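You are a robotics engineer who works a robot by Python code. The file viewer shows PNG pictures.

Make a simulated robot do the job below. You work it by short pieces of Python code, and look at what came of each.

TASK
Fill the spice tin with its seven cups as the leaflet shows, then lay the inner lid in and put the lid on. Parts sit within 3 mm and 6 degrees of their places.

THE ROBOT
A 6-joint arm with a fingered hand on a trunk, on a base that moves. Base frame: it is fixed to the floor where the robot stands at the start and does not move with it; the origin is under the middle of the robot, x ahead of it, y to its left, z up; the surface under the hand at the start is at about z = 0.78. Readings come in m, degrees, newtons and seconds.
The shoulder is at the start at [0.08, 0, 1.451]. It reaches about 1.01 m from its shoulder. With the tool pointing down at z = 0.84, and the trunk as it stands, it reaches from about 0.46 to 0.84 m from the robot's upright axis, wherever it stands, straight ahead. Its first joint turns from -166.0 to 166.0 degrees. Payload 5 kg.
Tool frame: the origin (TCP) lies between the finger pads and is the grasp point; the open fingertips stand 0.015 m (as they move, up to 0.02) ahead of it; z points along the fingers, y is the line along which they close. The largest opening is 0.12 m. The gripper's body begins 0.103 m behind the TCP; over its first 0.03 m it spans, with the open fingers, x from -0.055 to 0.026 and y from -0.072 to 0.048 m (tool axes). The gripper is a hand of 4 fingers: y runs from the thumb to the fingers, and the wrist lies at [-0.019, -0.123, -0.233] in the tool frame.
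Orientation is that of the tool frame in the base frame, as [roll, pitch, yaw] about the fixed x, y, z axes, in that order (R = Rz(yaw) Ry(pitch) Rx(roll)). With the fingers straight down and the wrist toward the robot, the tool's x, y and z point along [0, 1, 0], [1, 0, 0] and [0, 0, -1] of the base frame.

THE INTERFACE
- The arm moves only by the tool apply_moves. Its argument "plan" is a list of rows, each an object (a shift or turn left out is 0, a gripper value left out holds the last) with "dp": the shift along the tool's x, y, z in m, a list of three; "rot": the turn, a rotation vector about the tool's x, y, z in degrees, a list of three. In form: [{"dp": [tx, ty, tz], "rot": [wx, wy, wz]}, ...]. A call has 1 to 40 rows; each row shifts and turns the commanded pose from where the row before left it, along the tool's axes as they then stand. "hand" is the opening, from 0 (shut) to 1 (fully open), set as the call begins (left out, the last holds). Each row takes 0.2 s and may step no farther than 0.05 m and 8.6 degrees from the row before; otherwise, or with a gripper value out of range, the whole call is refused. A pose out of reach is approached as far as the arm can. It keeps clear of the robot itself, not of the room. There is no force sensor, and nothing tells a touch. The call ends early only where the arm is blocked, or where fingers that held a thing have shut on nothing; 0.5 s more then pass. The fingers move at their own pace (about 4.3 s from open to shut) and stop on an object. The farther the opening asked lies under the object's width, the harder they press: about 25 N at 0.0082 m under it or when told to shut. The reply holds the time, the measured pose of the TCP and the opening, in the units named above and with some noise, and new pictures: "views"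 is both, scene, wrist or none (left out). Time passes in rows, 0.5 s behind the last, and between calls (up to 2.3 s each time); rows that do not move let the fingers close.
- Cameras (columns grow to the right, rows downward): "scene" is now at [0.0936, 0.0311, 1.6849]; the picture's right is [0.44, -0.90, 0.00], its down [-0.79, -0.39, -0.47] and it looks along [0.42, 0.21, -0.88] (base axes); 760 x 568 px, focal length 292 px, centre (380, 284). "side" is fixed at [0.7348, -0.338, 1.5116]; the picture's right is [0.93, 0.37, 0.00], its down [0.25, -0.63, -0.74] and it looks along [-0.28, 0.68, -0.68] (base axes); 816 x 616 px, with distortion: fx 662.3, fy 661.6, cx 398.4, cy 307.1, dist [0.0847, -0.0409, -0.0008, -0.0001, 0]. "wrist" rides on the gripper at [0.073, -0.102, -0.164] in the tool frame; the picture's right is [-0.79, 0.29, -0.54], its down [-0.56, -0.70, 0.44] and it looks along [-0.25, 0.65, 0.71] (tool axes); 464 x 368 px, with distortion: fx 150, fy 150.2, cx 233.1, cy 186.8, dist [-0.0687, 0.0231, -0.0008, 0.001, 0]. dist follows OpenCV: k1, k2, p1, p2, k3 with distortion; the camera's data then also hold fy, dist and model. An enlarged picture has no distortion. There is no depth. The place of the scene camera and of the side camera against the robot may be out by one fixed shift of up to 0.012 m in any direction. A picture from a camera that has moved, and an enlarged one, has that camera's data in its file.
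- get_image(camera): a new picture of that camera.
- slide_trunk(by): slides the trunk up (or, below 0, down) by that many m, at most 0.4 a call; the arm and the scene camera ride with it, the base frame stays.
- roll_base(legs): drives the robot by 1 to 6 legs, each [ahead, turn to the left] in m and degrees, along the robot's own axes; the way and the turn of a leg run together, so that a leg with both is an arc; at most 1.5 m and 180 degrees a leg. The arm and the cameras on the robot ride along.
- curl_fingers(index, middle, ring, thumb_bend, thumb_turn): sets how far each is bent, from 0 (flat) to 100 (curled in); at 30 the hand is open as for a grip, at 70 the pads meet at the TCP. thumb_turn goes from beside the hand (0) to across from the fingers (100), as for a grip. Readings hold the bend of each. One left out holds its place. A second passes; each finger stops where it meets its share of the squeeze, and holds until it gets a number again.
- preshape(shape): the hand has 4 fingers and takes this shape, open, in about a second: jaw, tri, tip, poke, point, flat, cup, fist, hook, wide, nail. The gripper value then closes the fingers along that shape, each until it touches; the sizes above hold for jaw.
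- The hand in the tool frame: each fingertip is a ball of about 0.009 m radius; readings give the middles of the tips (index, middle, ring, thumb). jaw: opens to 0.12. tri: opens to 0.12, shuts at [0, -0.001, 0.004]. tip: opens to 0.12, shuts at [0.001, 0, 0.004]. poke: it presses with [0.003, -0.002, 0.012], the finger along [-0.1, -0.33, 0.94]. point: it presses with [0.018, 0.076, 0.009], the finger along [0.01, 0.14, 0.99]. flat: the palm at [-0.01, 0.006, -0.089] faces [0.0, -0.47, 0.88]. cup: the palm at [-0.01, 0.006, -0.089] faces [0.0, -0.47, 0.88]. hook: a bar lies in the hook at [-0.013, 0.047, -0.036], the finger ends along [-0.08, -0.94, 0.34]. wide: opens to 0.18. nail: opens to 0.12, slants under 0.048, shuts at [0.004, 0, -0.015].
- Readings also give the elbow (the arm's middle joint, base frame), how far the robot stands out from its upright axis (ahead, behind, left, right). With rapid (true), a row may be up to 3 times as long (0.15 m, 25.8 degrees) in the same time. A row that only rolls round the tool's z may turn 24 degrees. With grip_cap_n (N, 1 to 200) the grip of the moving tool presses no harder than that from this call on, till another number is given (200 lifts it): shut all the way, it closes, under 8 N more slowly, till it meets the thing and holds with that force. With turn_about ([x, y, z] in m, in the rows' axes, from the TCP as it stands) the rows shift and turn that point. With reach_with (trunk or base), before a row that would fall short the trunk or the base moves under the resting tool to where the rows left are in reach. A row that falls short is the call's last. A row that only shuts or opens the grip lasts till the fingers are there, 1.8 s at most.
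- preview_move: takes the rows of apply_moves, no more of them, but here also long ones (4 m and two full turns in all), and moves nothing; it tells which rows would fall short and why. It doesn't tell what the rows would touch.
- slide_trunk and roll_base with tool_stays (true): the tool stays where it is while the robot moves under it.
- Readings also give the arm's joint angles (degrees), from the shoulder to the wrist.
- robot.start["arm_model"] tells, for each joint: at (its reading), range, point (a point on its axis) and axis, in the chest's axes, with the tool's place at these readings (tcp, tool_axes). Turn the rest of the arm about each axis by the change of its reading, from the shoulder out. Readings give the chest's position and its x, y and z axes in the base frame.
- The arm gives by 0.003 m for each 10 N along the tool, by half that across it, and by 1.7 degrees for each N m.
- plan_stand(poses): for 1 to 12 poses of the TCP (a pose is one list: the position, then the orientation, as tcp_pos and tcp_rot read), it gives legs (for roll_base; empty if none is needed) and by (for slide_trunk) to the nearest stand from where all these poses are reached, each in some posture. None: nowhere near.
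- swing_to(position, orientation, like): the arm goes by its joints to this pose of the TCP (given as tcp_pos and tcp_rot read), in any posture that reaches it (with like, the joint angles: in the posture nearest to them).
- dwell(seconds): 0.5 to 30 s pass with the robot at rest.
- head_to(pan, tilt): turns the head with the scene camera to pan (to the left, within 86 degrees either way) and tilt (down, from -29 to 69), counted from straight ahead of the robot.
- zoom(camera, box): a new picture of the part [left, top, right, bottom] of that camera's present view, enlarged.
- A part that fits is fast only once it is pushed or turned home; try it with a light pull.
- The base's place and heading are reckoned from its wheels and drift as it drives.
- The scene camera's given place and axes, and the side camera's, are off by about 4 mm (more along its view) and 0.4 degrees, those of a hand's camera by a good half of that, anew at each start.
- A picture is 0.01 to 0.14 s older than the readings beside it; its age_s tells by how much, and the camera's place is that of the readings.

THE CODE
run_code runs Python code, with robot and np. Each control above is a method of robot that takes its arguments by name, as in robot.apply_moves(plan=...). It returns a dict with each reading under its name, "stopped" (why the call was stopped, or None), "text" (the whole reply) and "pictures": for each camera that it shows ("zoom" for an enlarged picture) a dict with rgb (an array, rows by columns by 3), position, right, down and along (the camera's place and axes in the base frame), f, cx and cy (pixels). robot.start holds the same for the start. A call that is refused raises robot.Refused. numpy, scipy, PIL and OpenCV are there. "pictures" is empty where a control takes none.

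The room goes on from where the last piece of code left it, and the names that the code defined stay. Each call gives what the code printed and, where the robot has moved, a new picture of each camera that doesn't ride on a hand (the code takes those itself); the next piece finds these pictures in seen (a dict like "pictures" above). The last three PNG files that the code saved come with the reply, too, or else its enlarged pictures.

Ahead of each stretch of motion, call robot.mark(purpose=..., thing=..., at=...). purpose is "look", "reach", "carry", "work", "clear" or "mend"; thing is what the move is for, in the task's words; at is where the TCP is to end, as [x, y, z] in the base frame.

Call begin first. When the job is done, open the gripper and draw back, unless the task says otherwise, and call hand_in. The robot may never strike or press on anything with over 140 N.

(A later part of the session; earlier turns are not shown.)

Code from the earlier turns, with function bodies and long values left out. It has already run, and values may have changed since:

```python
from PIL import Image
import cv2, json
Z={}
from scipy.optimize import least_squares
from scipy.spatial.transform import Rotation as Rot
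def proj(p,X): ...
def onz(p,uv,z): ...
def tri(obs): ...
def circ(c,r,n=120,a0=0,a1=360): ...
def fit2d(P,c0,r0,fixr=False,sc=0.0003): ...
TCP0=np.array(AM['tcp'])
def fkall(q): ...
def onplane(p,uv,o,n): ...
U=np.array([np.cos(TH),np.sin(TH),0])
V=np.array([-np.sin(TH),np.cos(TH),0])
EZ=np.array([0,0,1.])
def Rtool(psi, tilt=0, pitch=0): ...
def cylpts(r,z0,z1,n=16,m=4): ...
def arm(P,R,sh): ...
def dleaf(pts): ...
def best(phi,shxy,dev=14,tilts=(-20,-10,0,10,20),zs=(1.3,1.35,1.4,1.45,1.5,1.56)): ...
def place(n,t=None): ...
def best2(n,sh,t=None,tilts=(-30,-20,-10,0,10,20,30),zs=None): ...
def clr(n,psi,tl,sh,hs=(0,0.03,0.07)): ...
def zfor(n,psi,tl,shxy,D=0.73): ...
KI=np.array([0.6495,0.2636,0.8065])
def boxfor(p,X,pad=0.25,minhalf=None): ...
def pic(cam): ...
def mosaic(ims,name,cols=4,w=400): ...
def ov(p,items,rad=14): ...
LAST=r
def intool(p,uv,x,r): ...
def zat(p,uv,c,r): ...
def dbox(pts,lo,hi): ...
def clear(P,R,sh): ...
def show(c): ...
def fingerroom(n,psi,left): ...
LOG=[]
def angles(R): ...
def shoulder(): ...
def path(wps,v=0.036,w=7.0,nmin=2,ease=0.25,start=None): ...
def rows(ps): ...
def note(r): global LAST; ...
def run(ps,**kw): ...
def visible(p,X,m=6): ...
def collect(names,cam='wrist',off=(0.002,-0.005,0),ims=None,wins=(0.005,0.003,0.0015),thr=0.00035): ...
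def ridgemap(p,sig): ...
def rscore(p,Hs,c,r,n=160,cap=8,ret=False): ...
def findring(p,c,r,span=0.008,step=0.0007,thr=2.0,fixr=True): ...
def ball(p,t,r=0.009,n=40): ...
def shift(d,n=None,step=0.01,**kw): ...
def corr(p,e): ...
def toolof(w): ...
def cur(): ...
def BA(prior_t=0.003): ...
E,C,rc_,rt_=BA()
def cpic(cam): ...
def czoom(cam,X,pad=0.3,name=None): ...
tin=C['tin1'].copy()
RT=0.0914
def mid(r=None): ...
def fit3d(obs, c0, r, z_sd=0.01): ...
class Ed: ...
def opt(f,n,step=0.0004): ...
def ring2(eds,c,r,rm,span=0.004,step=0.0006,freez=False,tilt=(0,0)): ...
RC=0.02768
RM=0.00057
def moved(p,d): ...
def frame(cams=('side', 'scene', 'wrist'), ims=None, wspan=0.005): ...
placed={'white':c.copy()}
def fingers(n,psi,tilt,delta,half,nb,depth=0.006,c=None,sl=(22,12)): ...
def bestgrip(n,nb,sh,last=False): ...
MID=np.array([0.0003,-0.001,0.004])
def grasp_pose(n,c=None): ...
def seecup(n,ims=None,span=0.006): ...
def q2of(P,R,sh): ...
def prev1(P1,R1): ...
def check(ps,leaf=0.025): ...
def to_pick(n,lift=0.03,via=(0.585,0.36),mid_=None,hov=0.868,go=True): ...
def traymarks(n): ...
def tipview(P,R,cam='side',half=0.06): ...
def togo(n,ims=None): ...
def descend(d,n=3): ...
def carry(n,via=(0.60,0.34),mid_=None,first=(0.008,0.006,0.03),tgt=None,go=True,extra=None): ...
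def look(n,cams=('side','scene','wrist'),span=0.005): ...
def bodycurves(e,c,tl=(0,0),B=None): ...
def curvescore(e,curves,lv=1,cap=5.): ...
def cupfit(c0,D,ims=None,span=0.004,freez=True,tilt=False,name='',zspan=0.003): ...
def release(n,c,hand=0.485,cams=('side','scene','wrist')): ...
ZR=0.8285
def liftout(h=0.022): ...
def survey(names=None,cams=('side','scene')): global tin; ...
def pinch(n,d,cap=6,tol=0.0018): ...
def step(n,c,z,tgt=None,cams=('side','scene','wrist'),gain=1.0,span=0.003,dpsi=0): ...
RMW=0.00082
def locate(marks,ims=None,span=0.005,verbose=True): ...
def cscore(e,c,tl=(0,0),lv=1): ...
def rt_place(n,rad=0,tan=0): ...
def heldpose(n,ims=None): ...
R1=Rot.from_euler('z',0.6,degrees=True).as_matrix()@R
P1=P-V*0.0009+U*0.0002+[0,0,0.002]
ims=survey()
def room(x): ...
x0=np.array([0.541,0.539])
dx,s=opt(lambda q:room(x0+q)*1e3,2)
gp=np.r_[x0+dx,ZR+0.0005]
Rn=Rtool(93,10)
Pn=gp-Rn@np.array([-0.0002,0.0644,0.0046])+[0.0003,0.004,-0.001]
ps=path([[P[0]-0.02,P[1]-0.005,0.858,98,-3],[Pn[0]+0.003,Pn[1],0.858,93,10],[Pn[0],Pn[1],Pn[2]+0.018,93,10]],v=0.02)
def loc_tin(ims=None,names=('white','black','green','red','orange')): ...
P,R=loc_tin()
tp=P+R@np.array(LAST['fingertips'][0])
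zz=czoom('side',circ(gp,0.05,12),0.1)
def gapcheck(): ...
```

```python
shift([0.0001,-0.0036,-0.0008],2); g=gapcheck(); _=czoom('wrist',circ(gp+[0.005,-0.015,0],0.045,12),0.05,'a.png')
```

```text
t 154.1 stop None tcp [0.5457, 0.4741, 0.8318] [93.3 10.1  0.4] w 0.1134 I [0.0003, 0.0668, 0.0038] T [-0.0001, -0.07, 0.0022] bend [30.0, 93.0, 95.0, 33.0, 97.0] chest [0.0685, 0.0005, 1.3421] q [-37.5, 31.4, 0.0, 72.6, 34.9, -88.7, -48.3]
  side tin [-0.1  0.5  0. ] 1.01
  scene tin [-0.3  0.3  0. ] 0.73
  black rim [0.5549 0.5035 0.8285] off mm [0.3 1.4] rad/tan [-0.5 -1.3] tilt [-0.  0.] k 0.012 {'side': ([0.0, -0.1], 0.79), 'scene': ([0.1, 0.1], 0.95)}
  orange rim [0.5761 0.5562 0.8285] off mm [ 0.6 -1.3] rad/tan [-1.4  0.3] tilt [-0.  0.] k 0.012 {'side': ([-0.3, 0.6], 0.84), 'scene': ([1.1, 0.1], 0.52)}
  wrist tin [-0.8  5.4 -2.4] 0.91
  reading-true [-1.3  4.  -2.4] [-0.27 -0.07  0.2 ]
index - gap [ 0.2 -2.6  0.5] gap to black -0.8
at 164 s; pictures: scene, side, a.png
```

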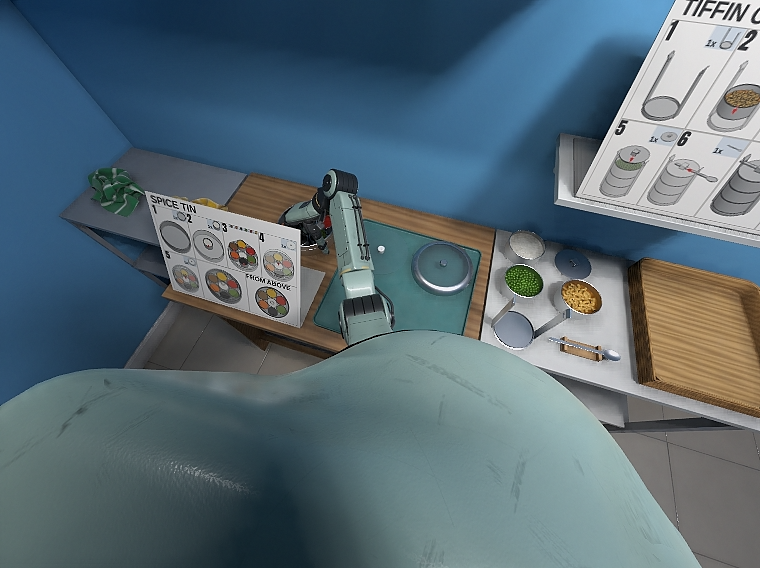

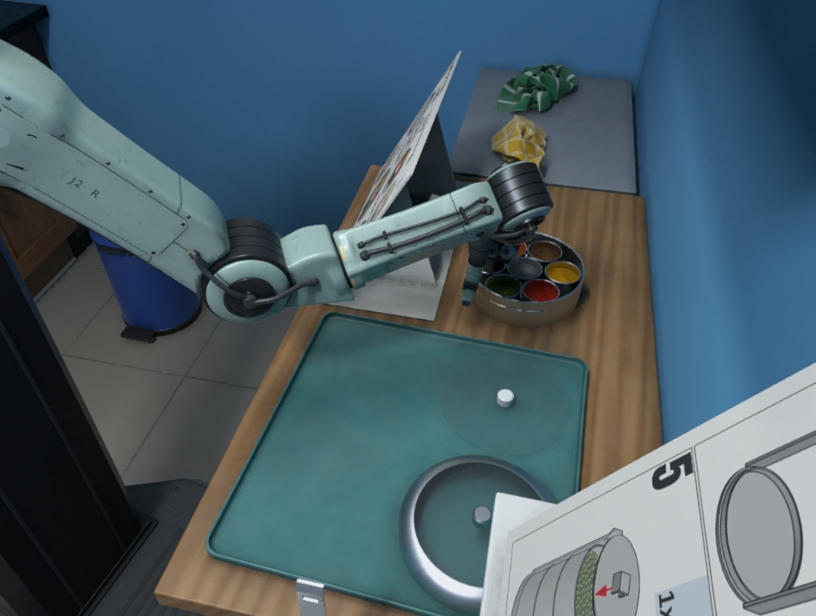

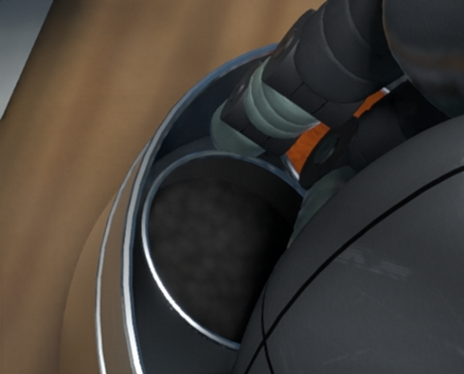

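```python
P,R=cur(); P1=P+[-0.0002,-0.0016,0]
run([(P,R),(P1,R),(P1,R),(P1+[0,0.0008,0.004],R),(P1+[0,0.0008,0.014],R),(P1+[0,0.0008,0.024],R)])
pk=corr(Z['s_ki'],E['side']); e=Ed(pk,(3,1.5))
q,_=fit2d(onz(pk,[(106,290),(738,345),(400,75),(440,569),(200,128),(650,520),(200,480),(650,185)],0.790),KI,0.088,sc=0.01)
d_,s=opt(lambda x:e.score(np.r_[q[:2]+x[:2],0.790],q[2]+x[2],0,0,cap=0.5),3); LI=np.r_[q[:2]+d_[:2],0.790]; RI=q[2]+d_[2]; print('inner lid',LI,RI)
def zonaxis(p,uv,xy): return least_squares(lambda z: proj(p,np.r_[xy,z[0]])[0]-uv,[0.8]).x[0]
zt=zonaxis(pk,(421,268),LI[:2]); KI=onz(pk,(421,268),zt)[0]; print('knob top',KI,'dia',np.linalg.norm(np.diff(onz(pk,[(382,270),(462,277)],zt-0.002),axis=0)),'base z',zat(pk,(420,331),KI,0.011))
po=corr(Z['s_ko'],E['side']); ph_=corr(Z['h_lid'],E['scene'])
KO,e_=tri([(po,(509,317)),(ph_,(464,267))]); print('outer knob top',KO,e_,'dia',np.linalg.norm(np.diff(onz(po,[(474,320),(545,322)],KO[2]-0.002),axis=0)),'base z',zat(po,(507,373),KO,0.0112))
eo=[Ed(po),Ed(ph_)]; best=max((opt(lambda x:sum(e.score(np.r_[KO[:2]+x[:2],z0+x[2]],r0+x[3],0,0) for e in eo),4)+(z0,r0) for z0 in (0.812,0.816) for r0 in (0.075,0.077,0.079)),key=lambda t:t[1]); x=best[0]
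WIN=np.r_[KO[:2]+x[:2],best[2]+x[2]]; RWIN=best[3]+x[3]; print('window',WIN,RWIN,best[1])
print('skirt radius',np.linalg.norm(onz(ph_,[(450,485),(350,461),(560,462)],0.788)[:,:2]-KO[:2],axis=1))
mosaic([ov(pk,[(proj(pk,circ(LI,RI,60)),(255,0,0)),(proj(pk,circ(KI-[0,0,0.002],0.011,20)),(255,0,0))]),ov(ph_,[(proj(ph_,circ(WIN,RWIN,60)),(255,0,0)),(proj(ph_,circ(np.r_[KO[:2],0.788],0.095,60)),(255,255,0))])],'a.png',2,800)
```

```text
t 167.5 stop None tcp [0.5454, 0.4742, 0.855] [93.3 10.1  0.4] w 0.1134 I [0.0003, 0.0668, 0.0038] T [-0.0001, -0.07, 0.0022] bend [30.0, 93.0, 95.0, 33.0, 97.0] chest [0.0685, 0.0006, 1.3421] q [-37.4, 31.9, 0.0, 75.6, 34.9, -91.7, -46.3]
inner lid [0.6519 0.2613 0.79  ] 0.08936509322196011
knob top [0.6511 0.2612 0.8056] dia 0.022126013482525887 base z 0.7916146061256121
outer knob top [0.6746 0.0646 0.8259] [np.float64(9.86762704743758e-06), np.float64(9.867627047548881e-06)] dia 0.022230086315294086 base z 0.8117433697747063
window [0.6744 0.0638 0.813 ] 0.07738213600558243 3.4084802388259057
skirt radius [0.0976 0.101  0.0958]
at 168 s; pictures: scene, side, a.png
```

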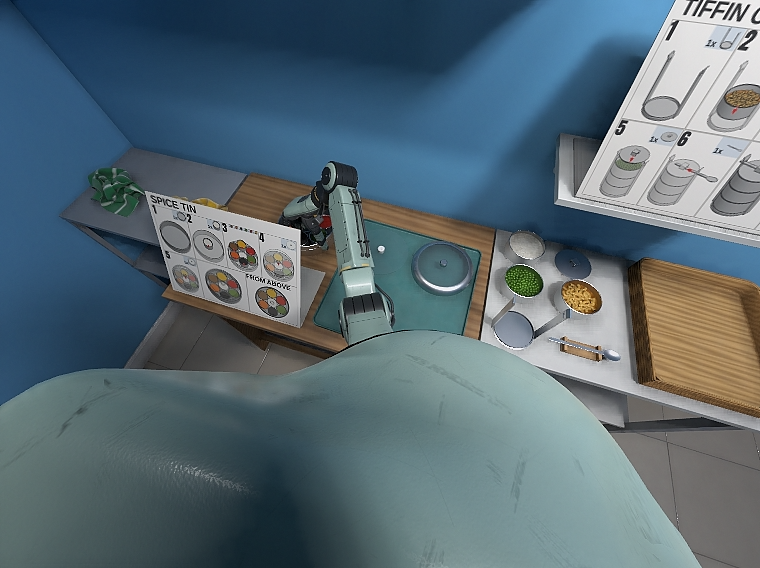

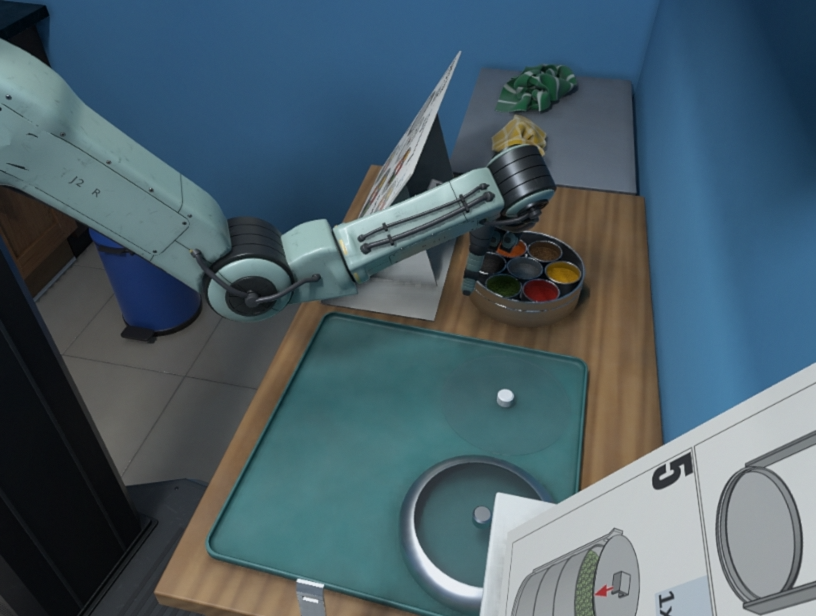

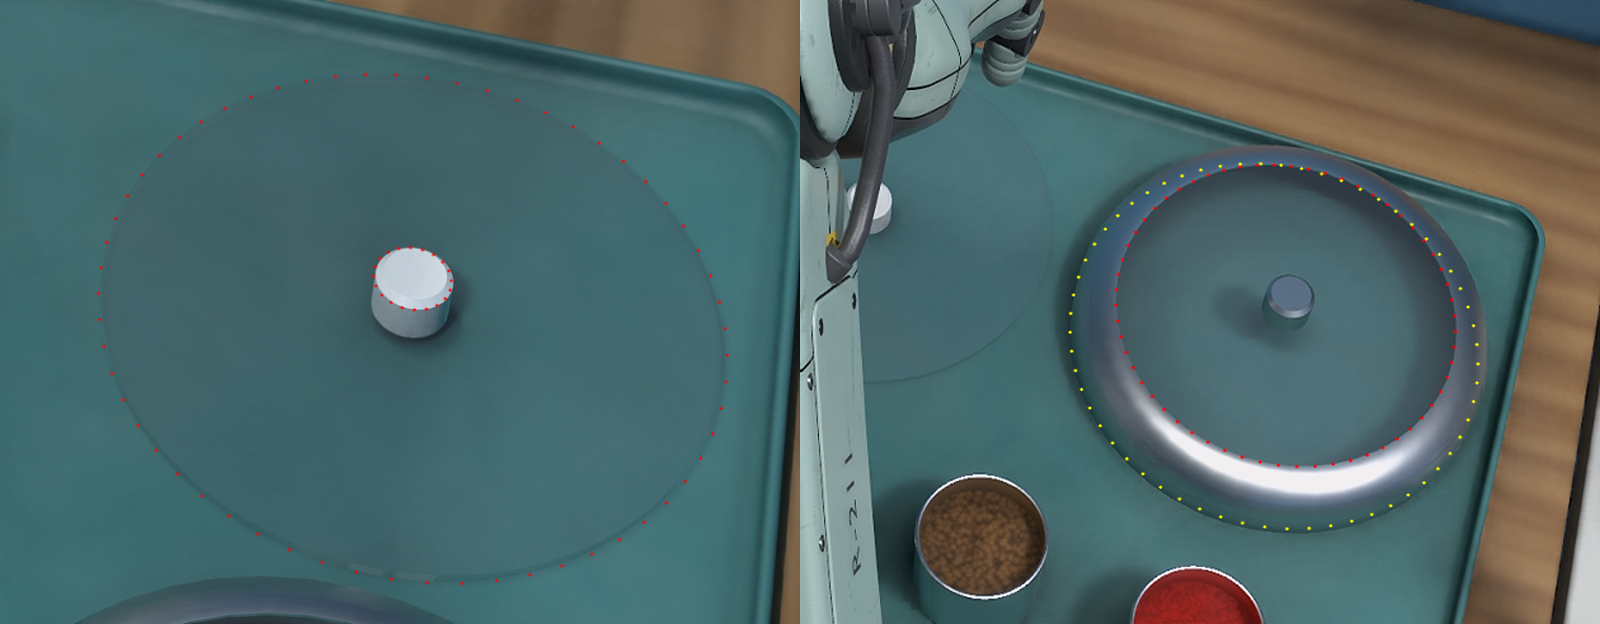

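```python
KI=np.array([0.6513,0.2612,0.8056]); Rk=Rtool(80,0,-2); Pk=KI-[0,0,0.0045]-Rk@MID
P,R=cur(); ps=path([[0.575,0.42,0.862,90,7,0],[Pk[0]-0.004,Pk[1]+0.012,0.85,80,0,-2],[Pk[0],Pk[1]+0.002,Pk[2]+0.020,80,0,-2]],v=0.024)
if check(ps):
    robot.mark(purpose='reach',thing='inner lid',at=Pk.tolist()); run(ps,hand=0.33)
    ims=survey()
    for cam in ('wrist','side','scene'): ims.append(czoom(cam,circ(KI+[0,0,0.008],0.042,12),0.05)['rgb'])
    mosaic(ims[:2],'a.png',2,800); mosaic(ims[2:],'b.png',3,600)
```

```text
15 rows leaf 26 axis 113 shelf 183 tiffin 151 table 92 cups 75 wall 141 q6 94 D 577 Dmax 639 | every row is in reach
t 173.1 stop None tcp [0.6517, 0.2635, 0.8259] [80.1  0.1 -2.2] w 0.0406 I [-0.0002, 0.0295, 0.0046] T [-0.0002, -0.0296, 0.0033] bend [56.0, 93.0, 95.0, 57.0, 100.0] chest [0.0685, 0.0004, 1.3421] q [-14.4, 21.1, 0.0, 88.5, 35.3, -90.8, -59.0]
  side tin [-0.   0.3  0. ] 1.24
  scene tin [-0.7  0.3  0. ] 1.5
  white rim [0.6126 0.5116 0.8285] off mm [-0.4 -0. ] rad/tan [-0.4 -0. ] tilt [-0.  0.] k 0.012 {'side': ([-0.0, 0.0], 1.99), 'scene': ([-0.2, -0.1], 2.25)}
  brown rim [0.6328 0.5671 0.8285] off mm [-1.1  0.1] rad/tan [-0.3  1. ] tilt [-0.  0.] k 0.012 {'side': ([-0.0, -0.1], 2.34), 'scene': ([-0.0, 0.1], 2.75)}
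  orange rim [0.5761 0.5564 0.8285] off mm [ 0.6 -1.1] rad/tan [-1.2  0.3] tilt [-0.  0.] k 0.012 {'side': ([-0.1, 0.1], 2.4), 'scene': ([0.2, -0.0], 1.3)}
  black rim [0.5553 0.5018 0.8285] off mm [ 0.7 -0.3] rad/tan [-0.7  0.4] tilt [0. 0.] k 0.012 {'side': ([-0.1, -0.0], 2.53), 'scene': ([0.2, 0.1], 1.27)}
  green rim [0.5928 0.4557 0.8285] off mm [ 0.7 -0.6] rad/tan [0.3 0.9] tilt [-0.  0.] k 0.012 {'side': ([-0.0, 0.0], 1.24), 'scene': ([0.0, -0.1], 2.2)}
  red rim [0.6497 0.4654 0.8285] off mm [-0.8 -0.5] rad/tan [-0.1 -0.9] tilt [0. 0.] k 0.012 {'side': ([0.0, 0.0], 1.99), 'scene': ([-0.0, -0.0], 2.72)}
  yellow rim [0.672  0.5229 0.8285] off mm [0.6 1.7] rad/tan [0.8 1.6] tilt [0. 0.] k 0.012 {'side': ([0.0, 0.1], 2.41), 'scene': ([-0.1, -0.1], 2.53)}
at 173 s; pictures: scene, side, a.png, b.png
```

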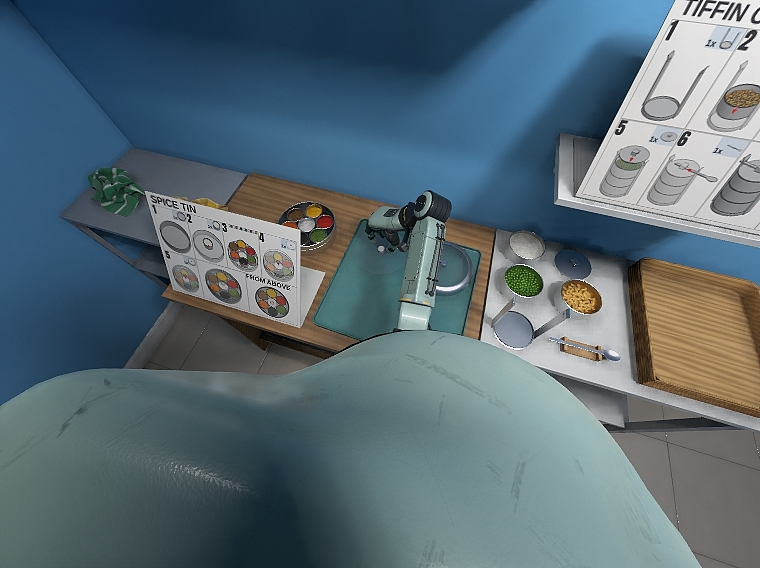

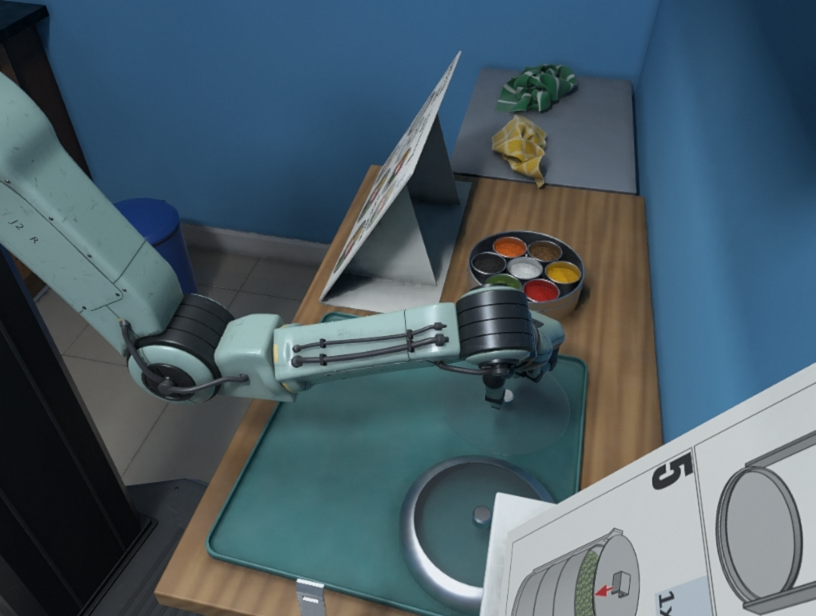

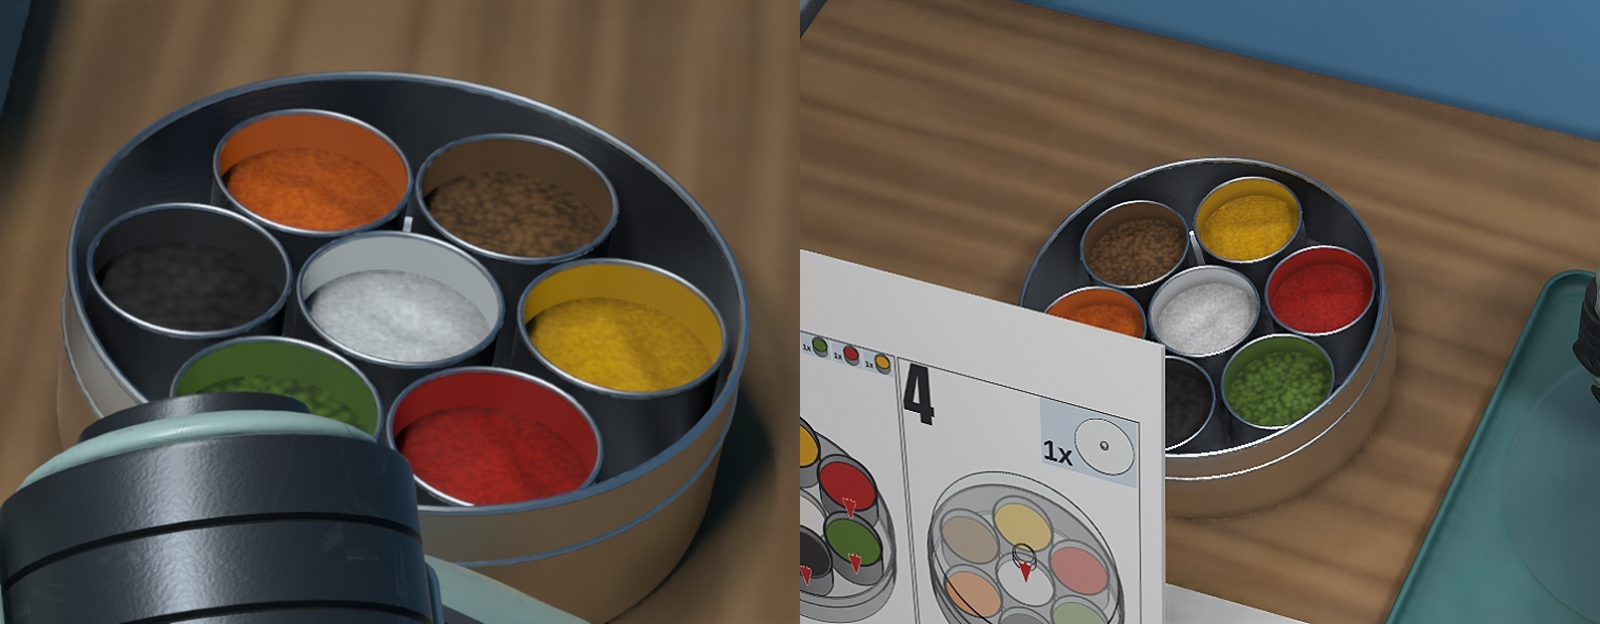

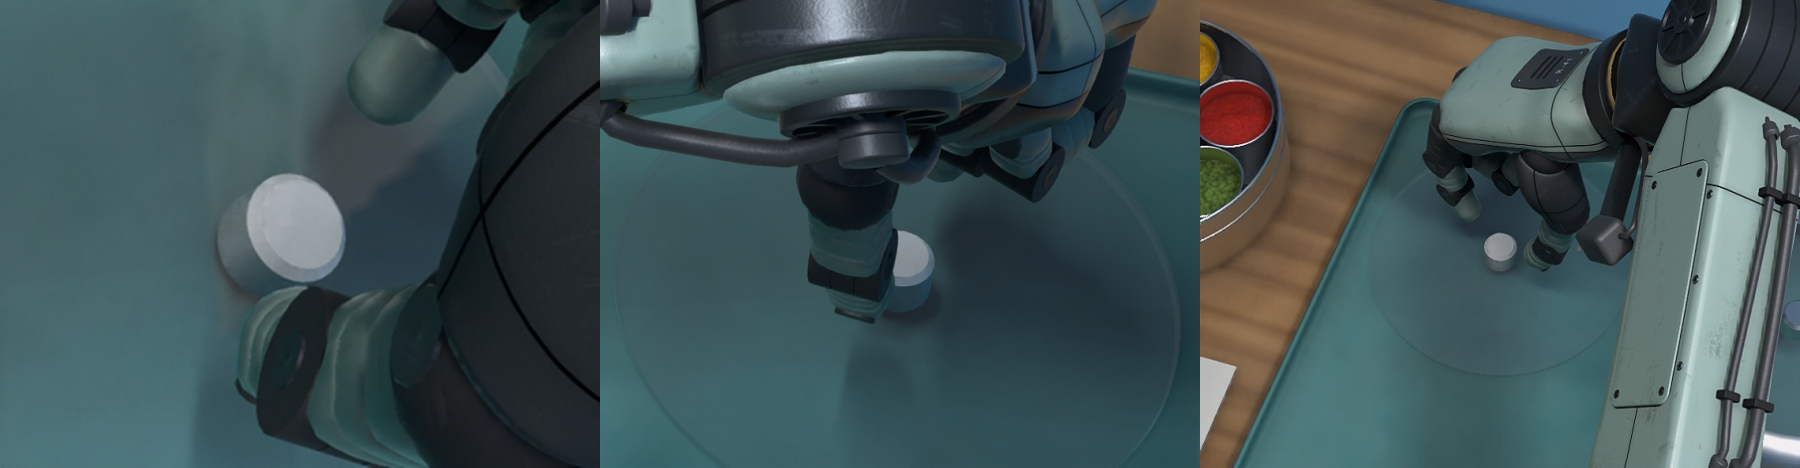

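```python
KB=dict(rb=0.011,h=0.0122,rr=0.0)
def knobcurves(e,k,tl=(0,0)):
    nn=np.array([tl[0],tl[1],1.]); nn/=np.linalg.norm(nn)
    return e.sil(k,0.0092,0,tl,60)+e.sil(k-nn*0.0018,0.011,0,tl,60)+bodycurves(e,k-nn*0.0018,tl,KB)
def knobfit(k0,D,ims=None,span=0.004,zs=(-0.002,-0.001,0,0.001,0.002),zsd=0.003):
    eds=[Ed(moved(czoom(cam,circ(k0-d,0.03,12),0.05),d),(2.0,1.0)) for cam,d in D.items()]
    f=lambda k,lv: sum(curvescore(e,knobcurves(e,k),lv) for e in eds)-0.03*((k[2]-k0[2])/zsd)**2
    g=np.arange(-span,span+1e-9,0.0008); L=sorted([(f(k0+[x,y,z],0),x,y,z) for x in g for y in g for z in zs],reverse=True)[:4]; best=(-9,)
    for _,*d0 in L:
        d,s=opt(lambda q:f(k0+d0+q,1),3)
        if s>best[0]: best=(s,k0+d0+d)
    k=best[1]; print('  knob',list(D),k,'off',((k-k0)*1e3).round(1),[round(float(curvescore(e,knobcurves(e,k))),2) for e in eds])
    if ims is not None:
        for e in eds: ims.append(ov(e.p,[(u[::4],(255,0,0)) for u in knobcurves(e,k)],10))
    return k
O=np.zeros(3)
def tips2(P,R,X):
    out=[]
    for cam in ('side','scene'):
        zz=czoom(cam,circ(X,0.04,12),0.05); im=ov(zz,[(ball(zz,P+R@np.array(LAST['fingertips'][i]),n=24),(255,0,0)) for i in (0,3)],10); u=proj(zz,X)[0]; hw=int(zz['f']*0.055/((X-zz['position'])@zz['along'])); hh=int(hw*0.78)
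        out.append(cv2.getRectSubPix(im,(2*hw,2*hh),(float(u[0]),float(u[1]))))
    return out
ims=[]; KI=knobfit(KI,{'side':O,'scene':O},ims,0.002); kw=knobfit(KI,{'wrist':O},ims,0.005,zsd=0.0015)
P,R=cur(); P=P-(kw-KI); print('tips rel knob top',[((P+R@np.array(LAST['fingertips'][i])-KI)@Rtool(80)*1e3).round(1) for i in (0,3)])
mosaic(ims,'a.png',3,600); mosaic(tips2(P,R,KI+[0,0,0.012]),'b.png',2,800)
```

```text
knob ['side', 'scene'] [0.6512 0.263  0.8036] off [-0.1  1.8 -2. ] [0.65, 1.21]
  knob ['wrist'] [0.6525 0.2649 0.8028] off [ 1.3  1.9 -0.8] [1.09]
tips rel knob top [array([ -0. ,  27.6, -19.3]), array([  0.1, -31.5, -18.2])]
at 173 s; pictures: a.png, b.png
```

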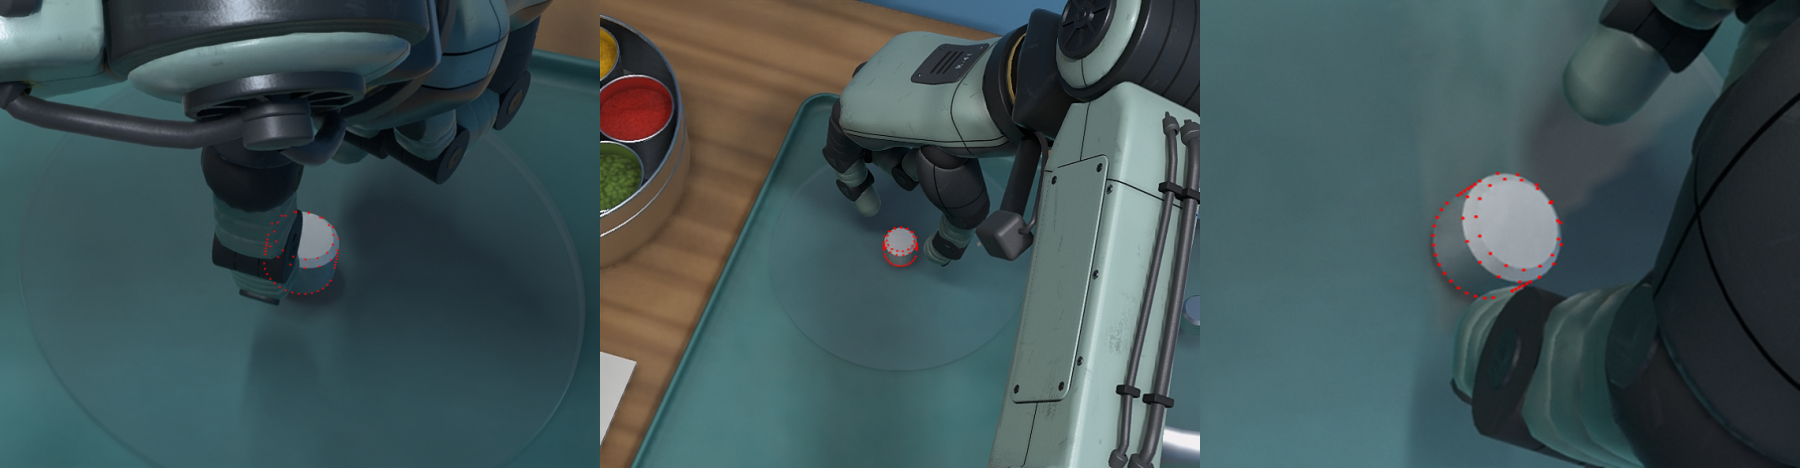

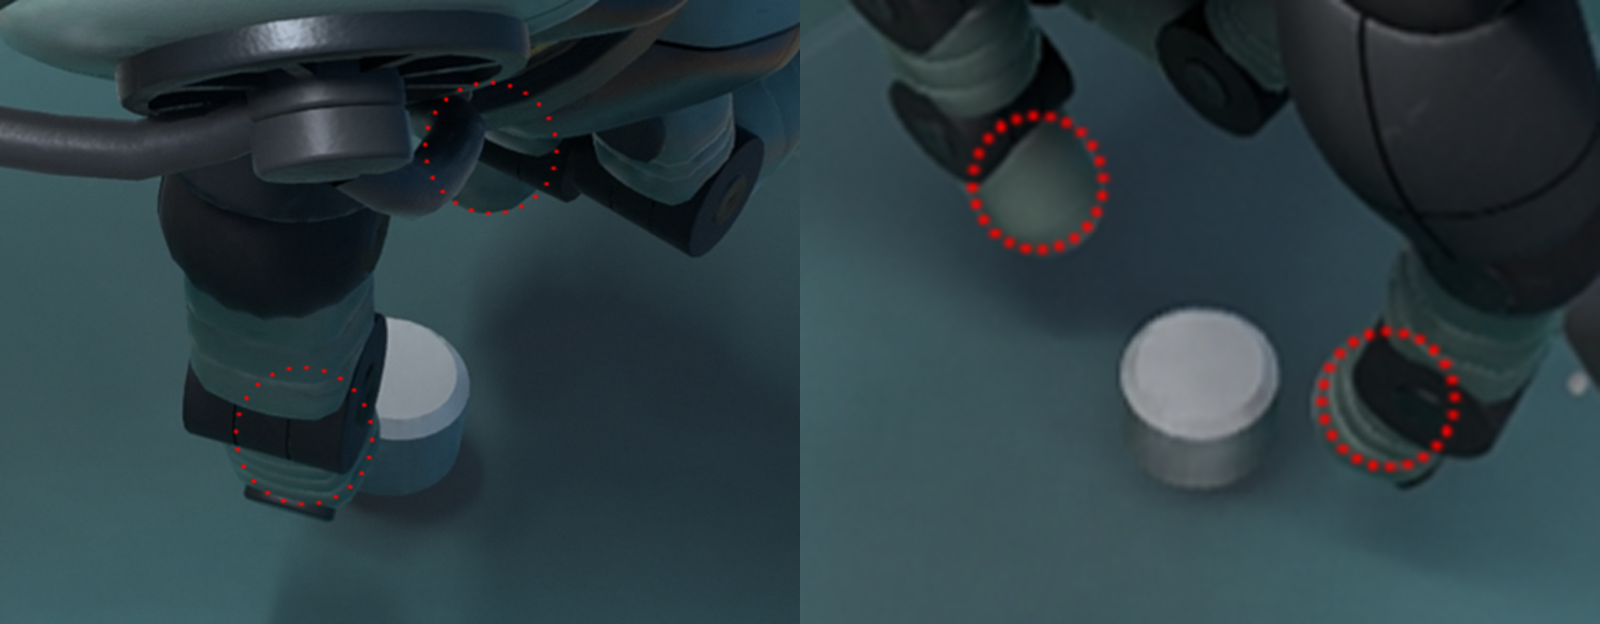

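```python
descend(Rtool(80)@[0,0.0018,0.0232],3)
def knobtips(K,ims=None):
    kw=knobfit(K+[0.001,0.002,-0.001],{'wrist':O},ims,0.004,zsd=0.0015); P,R=cur(); P=P-(kw-K); L_=Rtool(angles(R)[0])
    t=[(P+R@np.array(LAST['fingertips'][i])-K)@L_ for i in (0,3)]; print('  tips rel knob top',[(x*1e3).round(1) for x in t]); return P,R,(t[0]+t[1])/2
P,R,m=knobtips(KI)
if abs(m[0])<0.0012 and m[2]>0.0032:
    note(robot.apply_moves(plan=[{}],hand=0,grip_cap_n=8))
ims=[]; KI=knobfit(KI,{'side':O,'scene':O},None,0.002,zs=(0,),zsd=0.0005); P,R,m=knobtips(KI,ims); mosaic(ims+tips2(P,R,KI),'a.png',3,600)
```

```text
t 174.0 stop None tcp [0.6529, 0.2637, 0.8048] [80.   0.  -2.2] w 0.0411 I [-0.0002, 0.0295, 0.0046] T [-0.0002, -0.0296, 0.0033] bend [56.0, 93.0, 95.0, 57.0, 100.0] chest [0.0679, 0.0001, 1.3422] q [-14.6, 20.7, 0.0, 85.7, 35.1, -88.0, -60.7]
  knob ['wrist'] [0.6528 0.2651 0.802 ] off [ 0.6  0.1 -0.6] [0.91]
  tips rel knob top [array([-0.1, 29.1,  0. ]), array([ -0.1, -30. ,   1.1])]
  knob ['side', 'scene'] [0.6512 0.2629 0.8037] off [ 0.  -0.1  0.1] [0.41, 1.11]
  knob ['wrist'] [0.6528 0.2651 0.802 ] off [ 0.5  0.2 -0.7] [0.95]
  tips rel knob top [array([-0.1, 29.1,  0.1]), array([ -0.1, -30. ,   1.2])]
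at 174 s; pictures: scene, side, a.png
```

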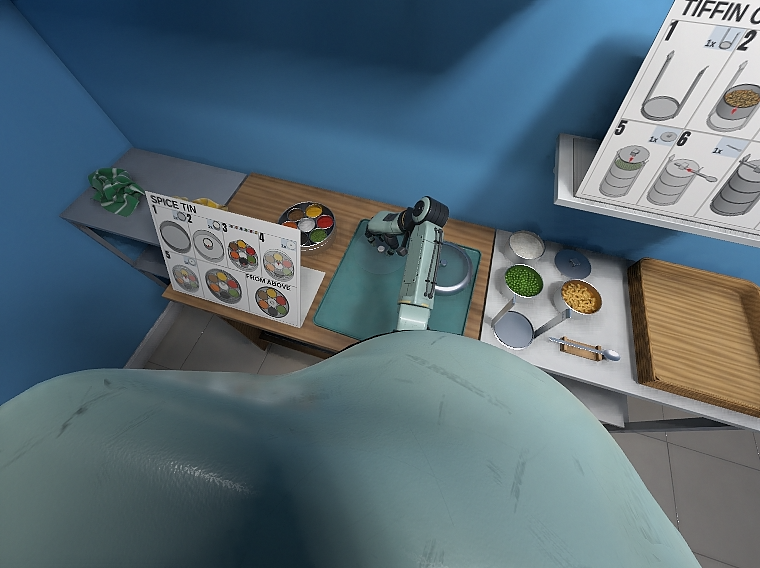

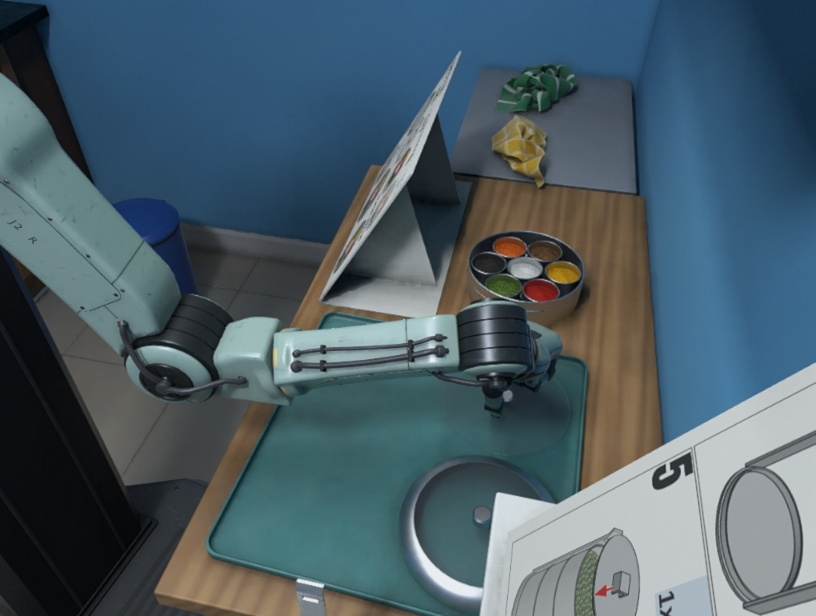

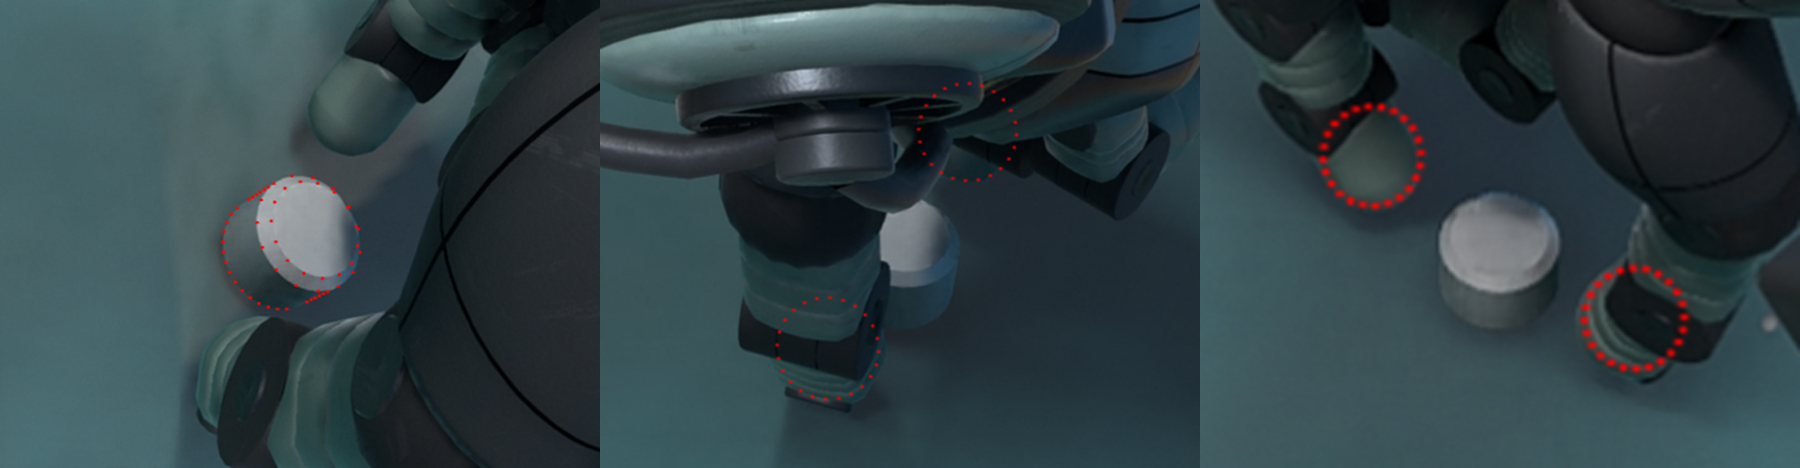

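```python
def fkz(r): return (fkall(r['joint angles'])[-1]@np.r_[TCP0,1])[:3]
q_=[fkz(LOG[-2][0]),fkz(LAST)]
descend(np.array([0,0,-0.003]),1); print((np.diff(q_+[fkz(LAST)],axis=0)*1e3).round(1))
ims=[]; P,R,m=knobtips(KI,ims); mosaic(ims+tips2(P,R,KI),'a.png',3,600)
```

```text
t 174.7 stop None tcp [0.6533, 0.2637, 0.8043] [79.9  0.  -2. ] w 0.0416 I [-0.0002, 0.0295, 0.0046] T [-0.0002, -0.0296, 0.0033] bend [56.0, 93.0, 95.0, 56.0, 100.0] chest [0.0681, -0.0005, 1.3409] q [-14.8, 20.8, 0.0, 85.5, 34.8, -88.0, -60.6]
[[  1.3   1.6 -20.3]
 [ -0.2   0.8  -1. ]]
  knob ['wrist'] [0.6518 0.2653 0.8021] off [-0.4  0.4 -0.6] [0.94]
  tips rel knob top [array([-0.5, 29.2,  0.9]), array([ -0.5, -30. ,   1.6])]
at 175 s; pictures: scene, side, a.png
```

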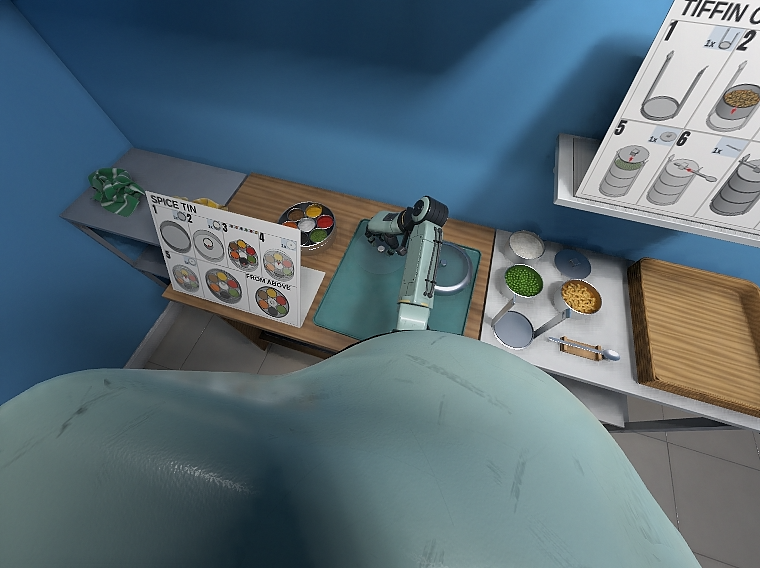

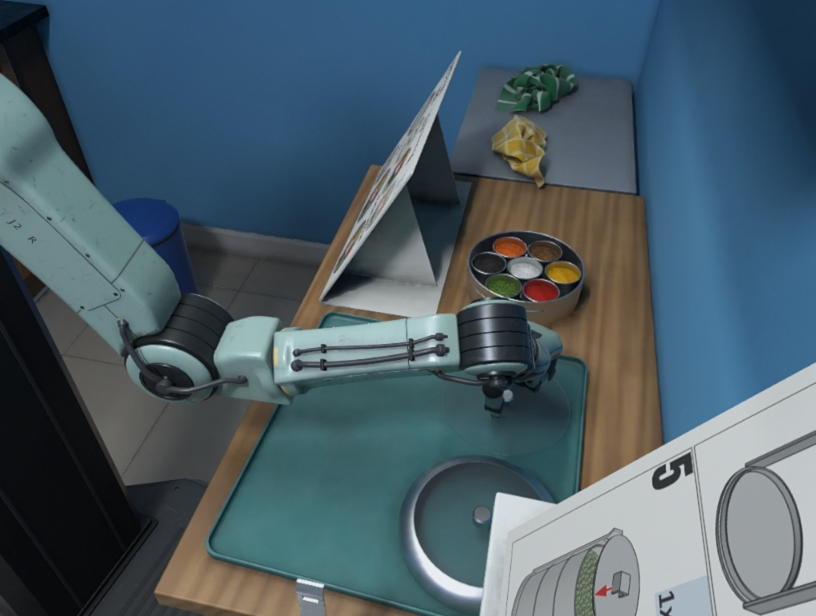

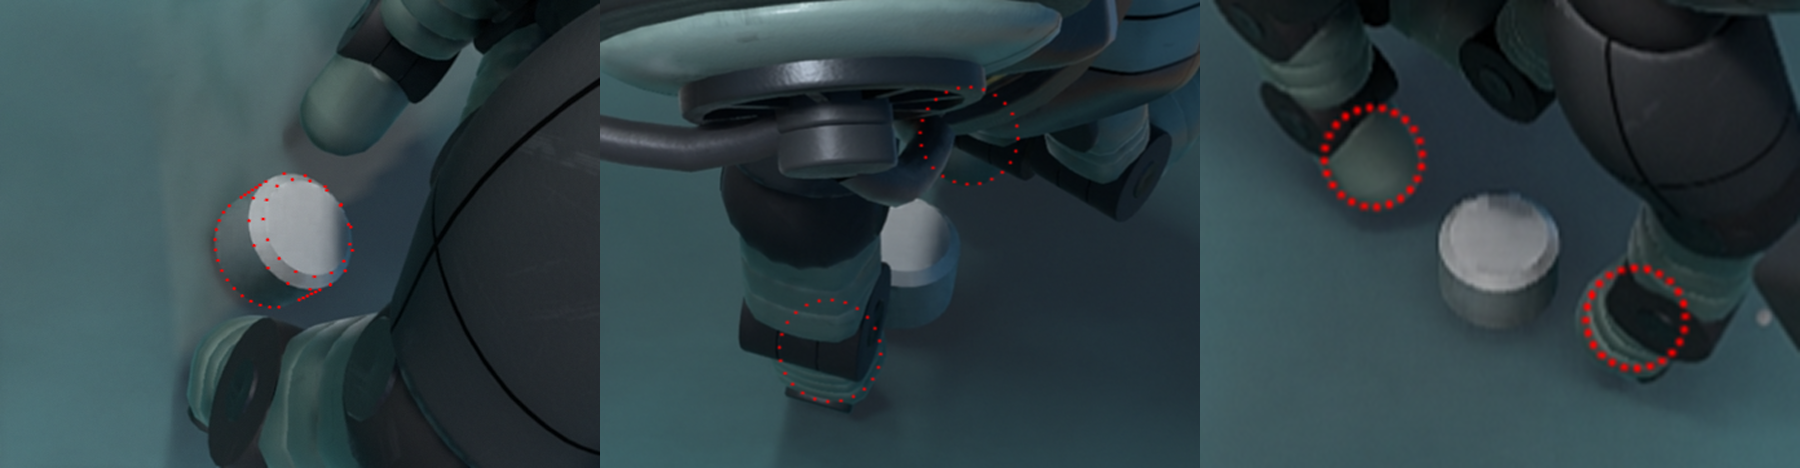

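```python
P,R=cur(); run([(P,R),(P+[0,0,0.0036],R@Rot.from_euler('x',1.5,degrees=True).as_matrix())])
P,R,m=knobtips(KI)
if abs(m[0])<0.0013 and m[2]>0.0004:
    note(robot.apply_moves(plan=[{}],hand=0,grip_cap_n=8))
ims=[]; KI=knobfit(KI,{'side':O,'scene':O},None,0.002,zs=(0,),zsd=0.0005); P,R,m=knobtips(KI,ims); mosaic(ims+tips2(P,R,KI),'a.png',3,600)
```

```text
t 175.4 stop None tcp [0.6532, 0.2643, 0.8043] [79.9  0.  -0.3] w 0.0397 I [-0.0002, 0.0295, 0.0046] T [-0.0001, -0.0298, 0.0031] bend [56.0, 93.0, 95.0, 58.0, 100.0] chest [0.0685, -0.0002, 1.3407] q [-15.4, 21.4, 0.0, 85.3, 33.3, -88.7, -59.8]
  knob ['wrist'] [0.6534 0.2651 0.8015] off [ 1.2  0.2 -1.2] [1.09]
  tips rel knob top [array([-0.6, 29.9,  1.6]), array([ -0.5, -29.4,   0.6])]
t 177.5 stop None tcp [0.6534, 0.2651, 0.8049] [79.8 -0.1 -0.6] w 0.0177 I [0.0024, 0.0176, 0.0045] T [-0.0002, -0.0191, 0.0027] bend [64.0, 97.0, 99.0, 64.0, 100.0] chest [0.0688, -0.0004, 1.3405] q [-15.3, 21.3, 0.0, 85.2, 33.5, -88.5, -60.0]
  knob ['side', 'scene'] [0.6514 0.2636 0.8035] off [ 0.1  0.7 -0.2] [0.42, 0.97]
  knob ['wrist'] [0.6529 0.2656 0.8016] off [ 0.5 -0.  -0.9] [0.73]
  tips rel knob top [array([ 1.2, 17.4,  1.5]), array([ -1.4, -19.3,   0.1])]
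at 177 s; pictures: scene, side, a.png
```

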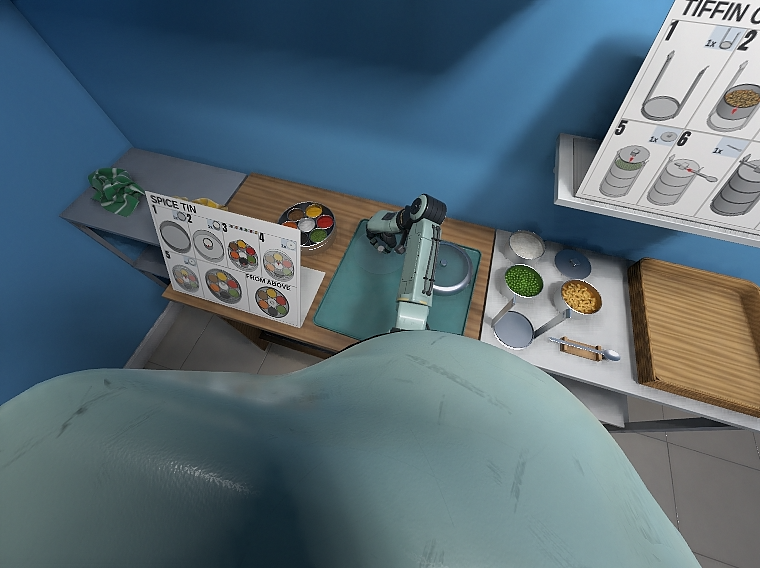

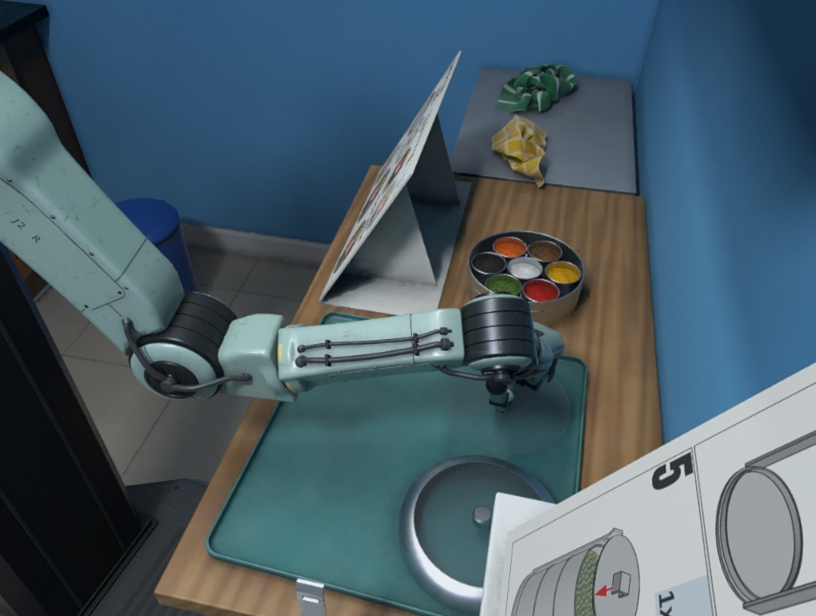

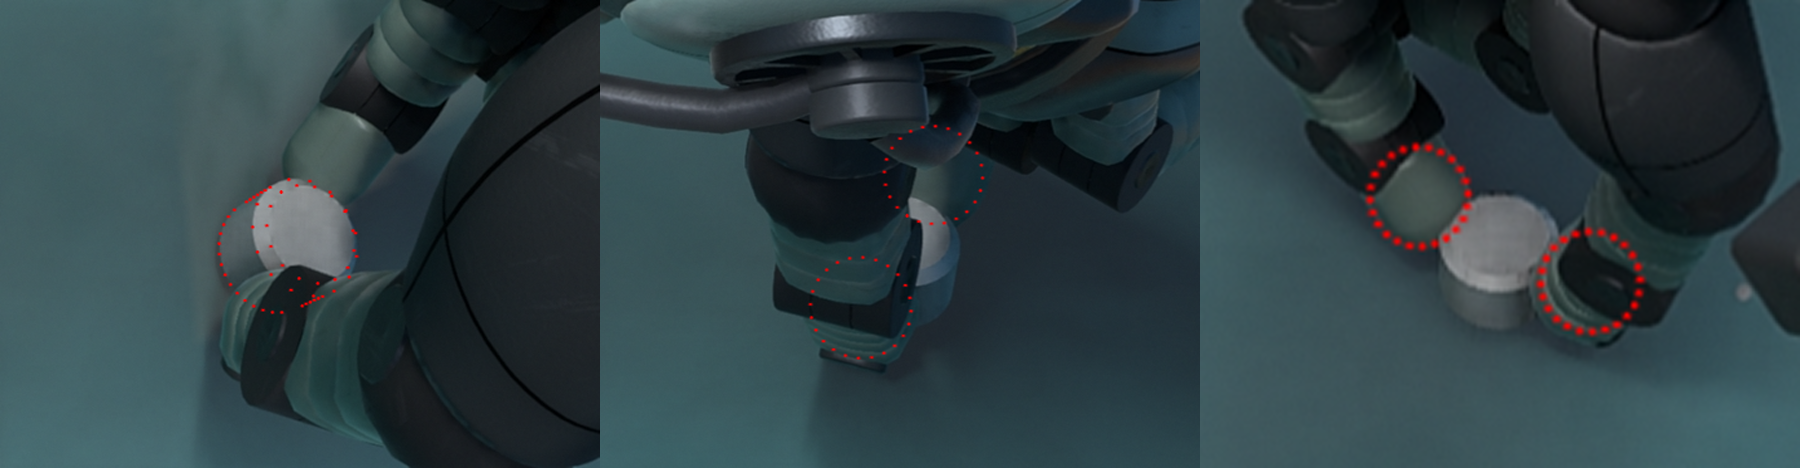

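```python
robot.mark(purpose='carry',thing='inner lid',at=[tin[0],tin[1],0.847])
P,R=cur(); run([(P+[0,0,0.016*k],R) for k in (0,0.25,0.65,1)])
ims=[]; K=knobfit(KI+[0,0,0.0145],{'side':O,'scene':O},ims,0.003); P,R,m=knobtips(K,ims)
def platefit(K,D,ims=None,r=0.0888,dz=0.014):
    eds=[Ed(moved(czoom(cam,circ(K-[0,0,dz]-d,r,24),0.08),d),(3,1.5)) for cam,d in D.items()]
    def f(q,lv):
        nn=np.r_[q[:2],1]; return sum(e.score(K-nn*dz,r+q[2],0,lv,q[:2],cap=1.0) for e in eds)
    g=np.arange(-0.08,0.081,0.01); L=sorted([(f(np.array([x,y,0]),0),x,y) for x in g for y in g],reverse=True)[:3]
    q,s=max(((lambda o:(o[0]+[x,y,0],o[1]))(opt(lambda q:f(q+[x,y,0],1),3,[0.005,0.005,0.0003])) for _,x,y in L),key=lambda t:t[1]); print('  plate tilt deg',np.degrees(q[:2]).round(1),'r',r+q[2],round(s,2))
    if ims is not None:
        for e in eds: ims.append(ov(e.p,[(u[::5],(255,0,0)) for u in e.sil(K-np.r_[q[:2],1]*dz,r+q[2],0,q[:2])],10))
    return q
q=platefit(K,{'side':O,'scene':O,'wrist':P-cur()[0]},ims); mosaic(ims,'a.png',3,600)
```

```text
t 178.6 stop None tcp [0.6527, 0.2662, 0.8181] [79.8  0.  -0.6] w 0.0178 I [0.0024, 0.0176, 0.0045] T [-0.0002, -0.0191, 0.0027] bend [64.0, 100.0, 100.0, 64.0, 100.0] chest [0.0692, -0.0002, 1.3405] q [-15.4, 21.6, 0.0, 87.2, 33.4, -90.4, -58.7]
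  knob ['side', 'scene'] [0.6504 0.2643 0.8167] off [-0.9  0.7 -1.3] [0.39, 1.08]
  knob ['wrist'] [0.6506 0.2674 0.815 ] off [-0.8  1.  -0.7] [0.74]
  tips rel knob top [array([ 1.3, 17.2,  0.9]), array([ -1.3, -19.5,  -0.4])]
  plate tilt deg [0.3 0.6] r 0.08857809000923587 3.28
at 179 s; pictures: scene, side, a.png
```

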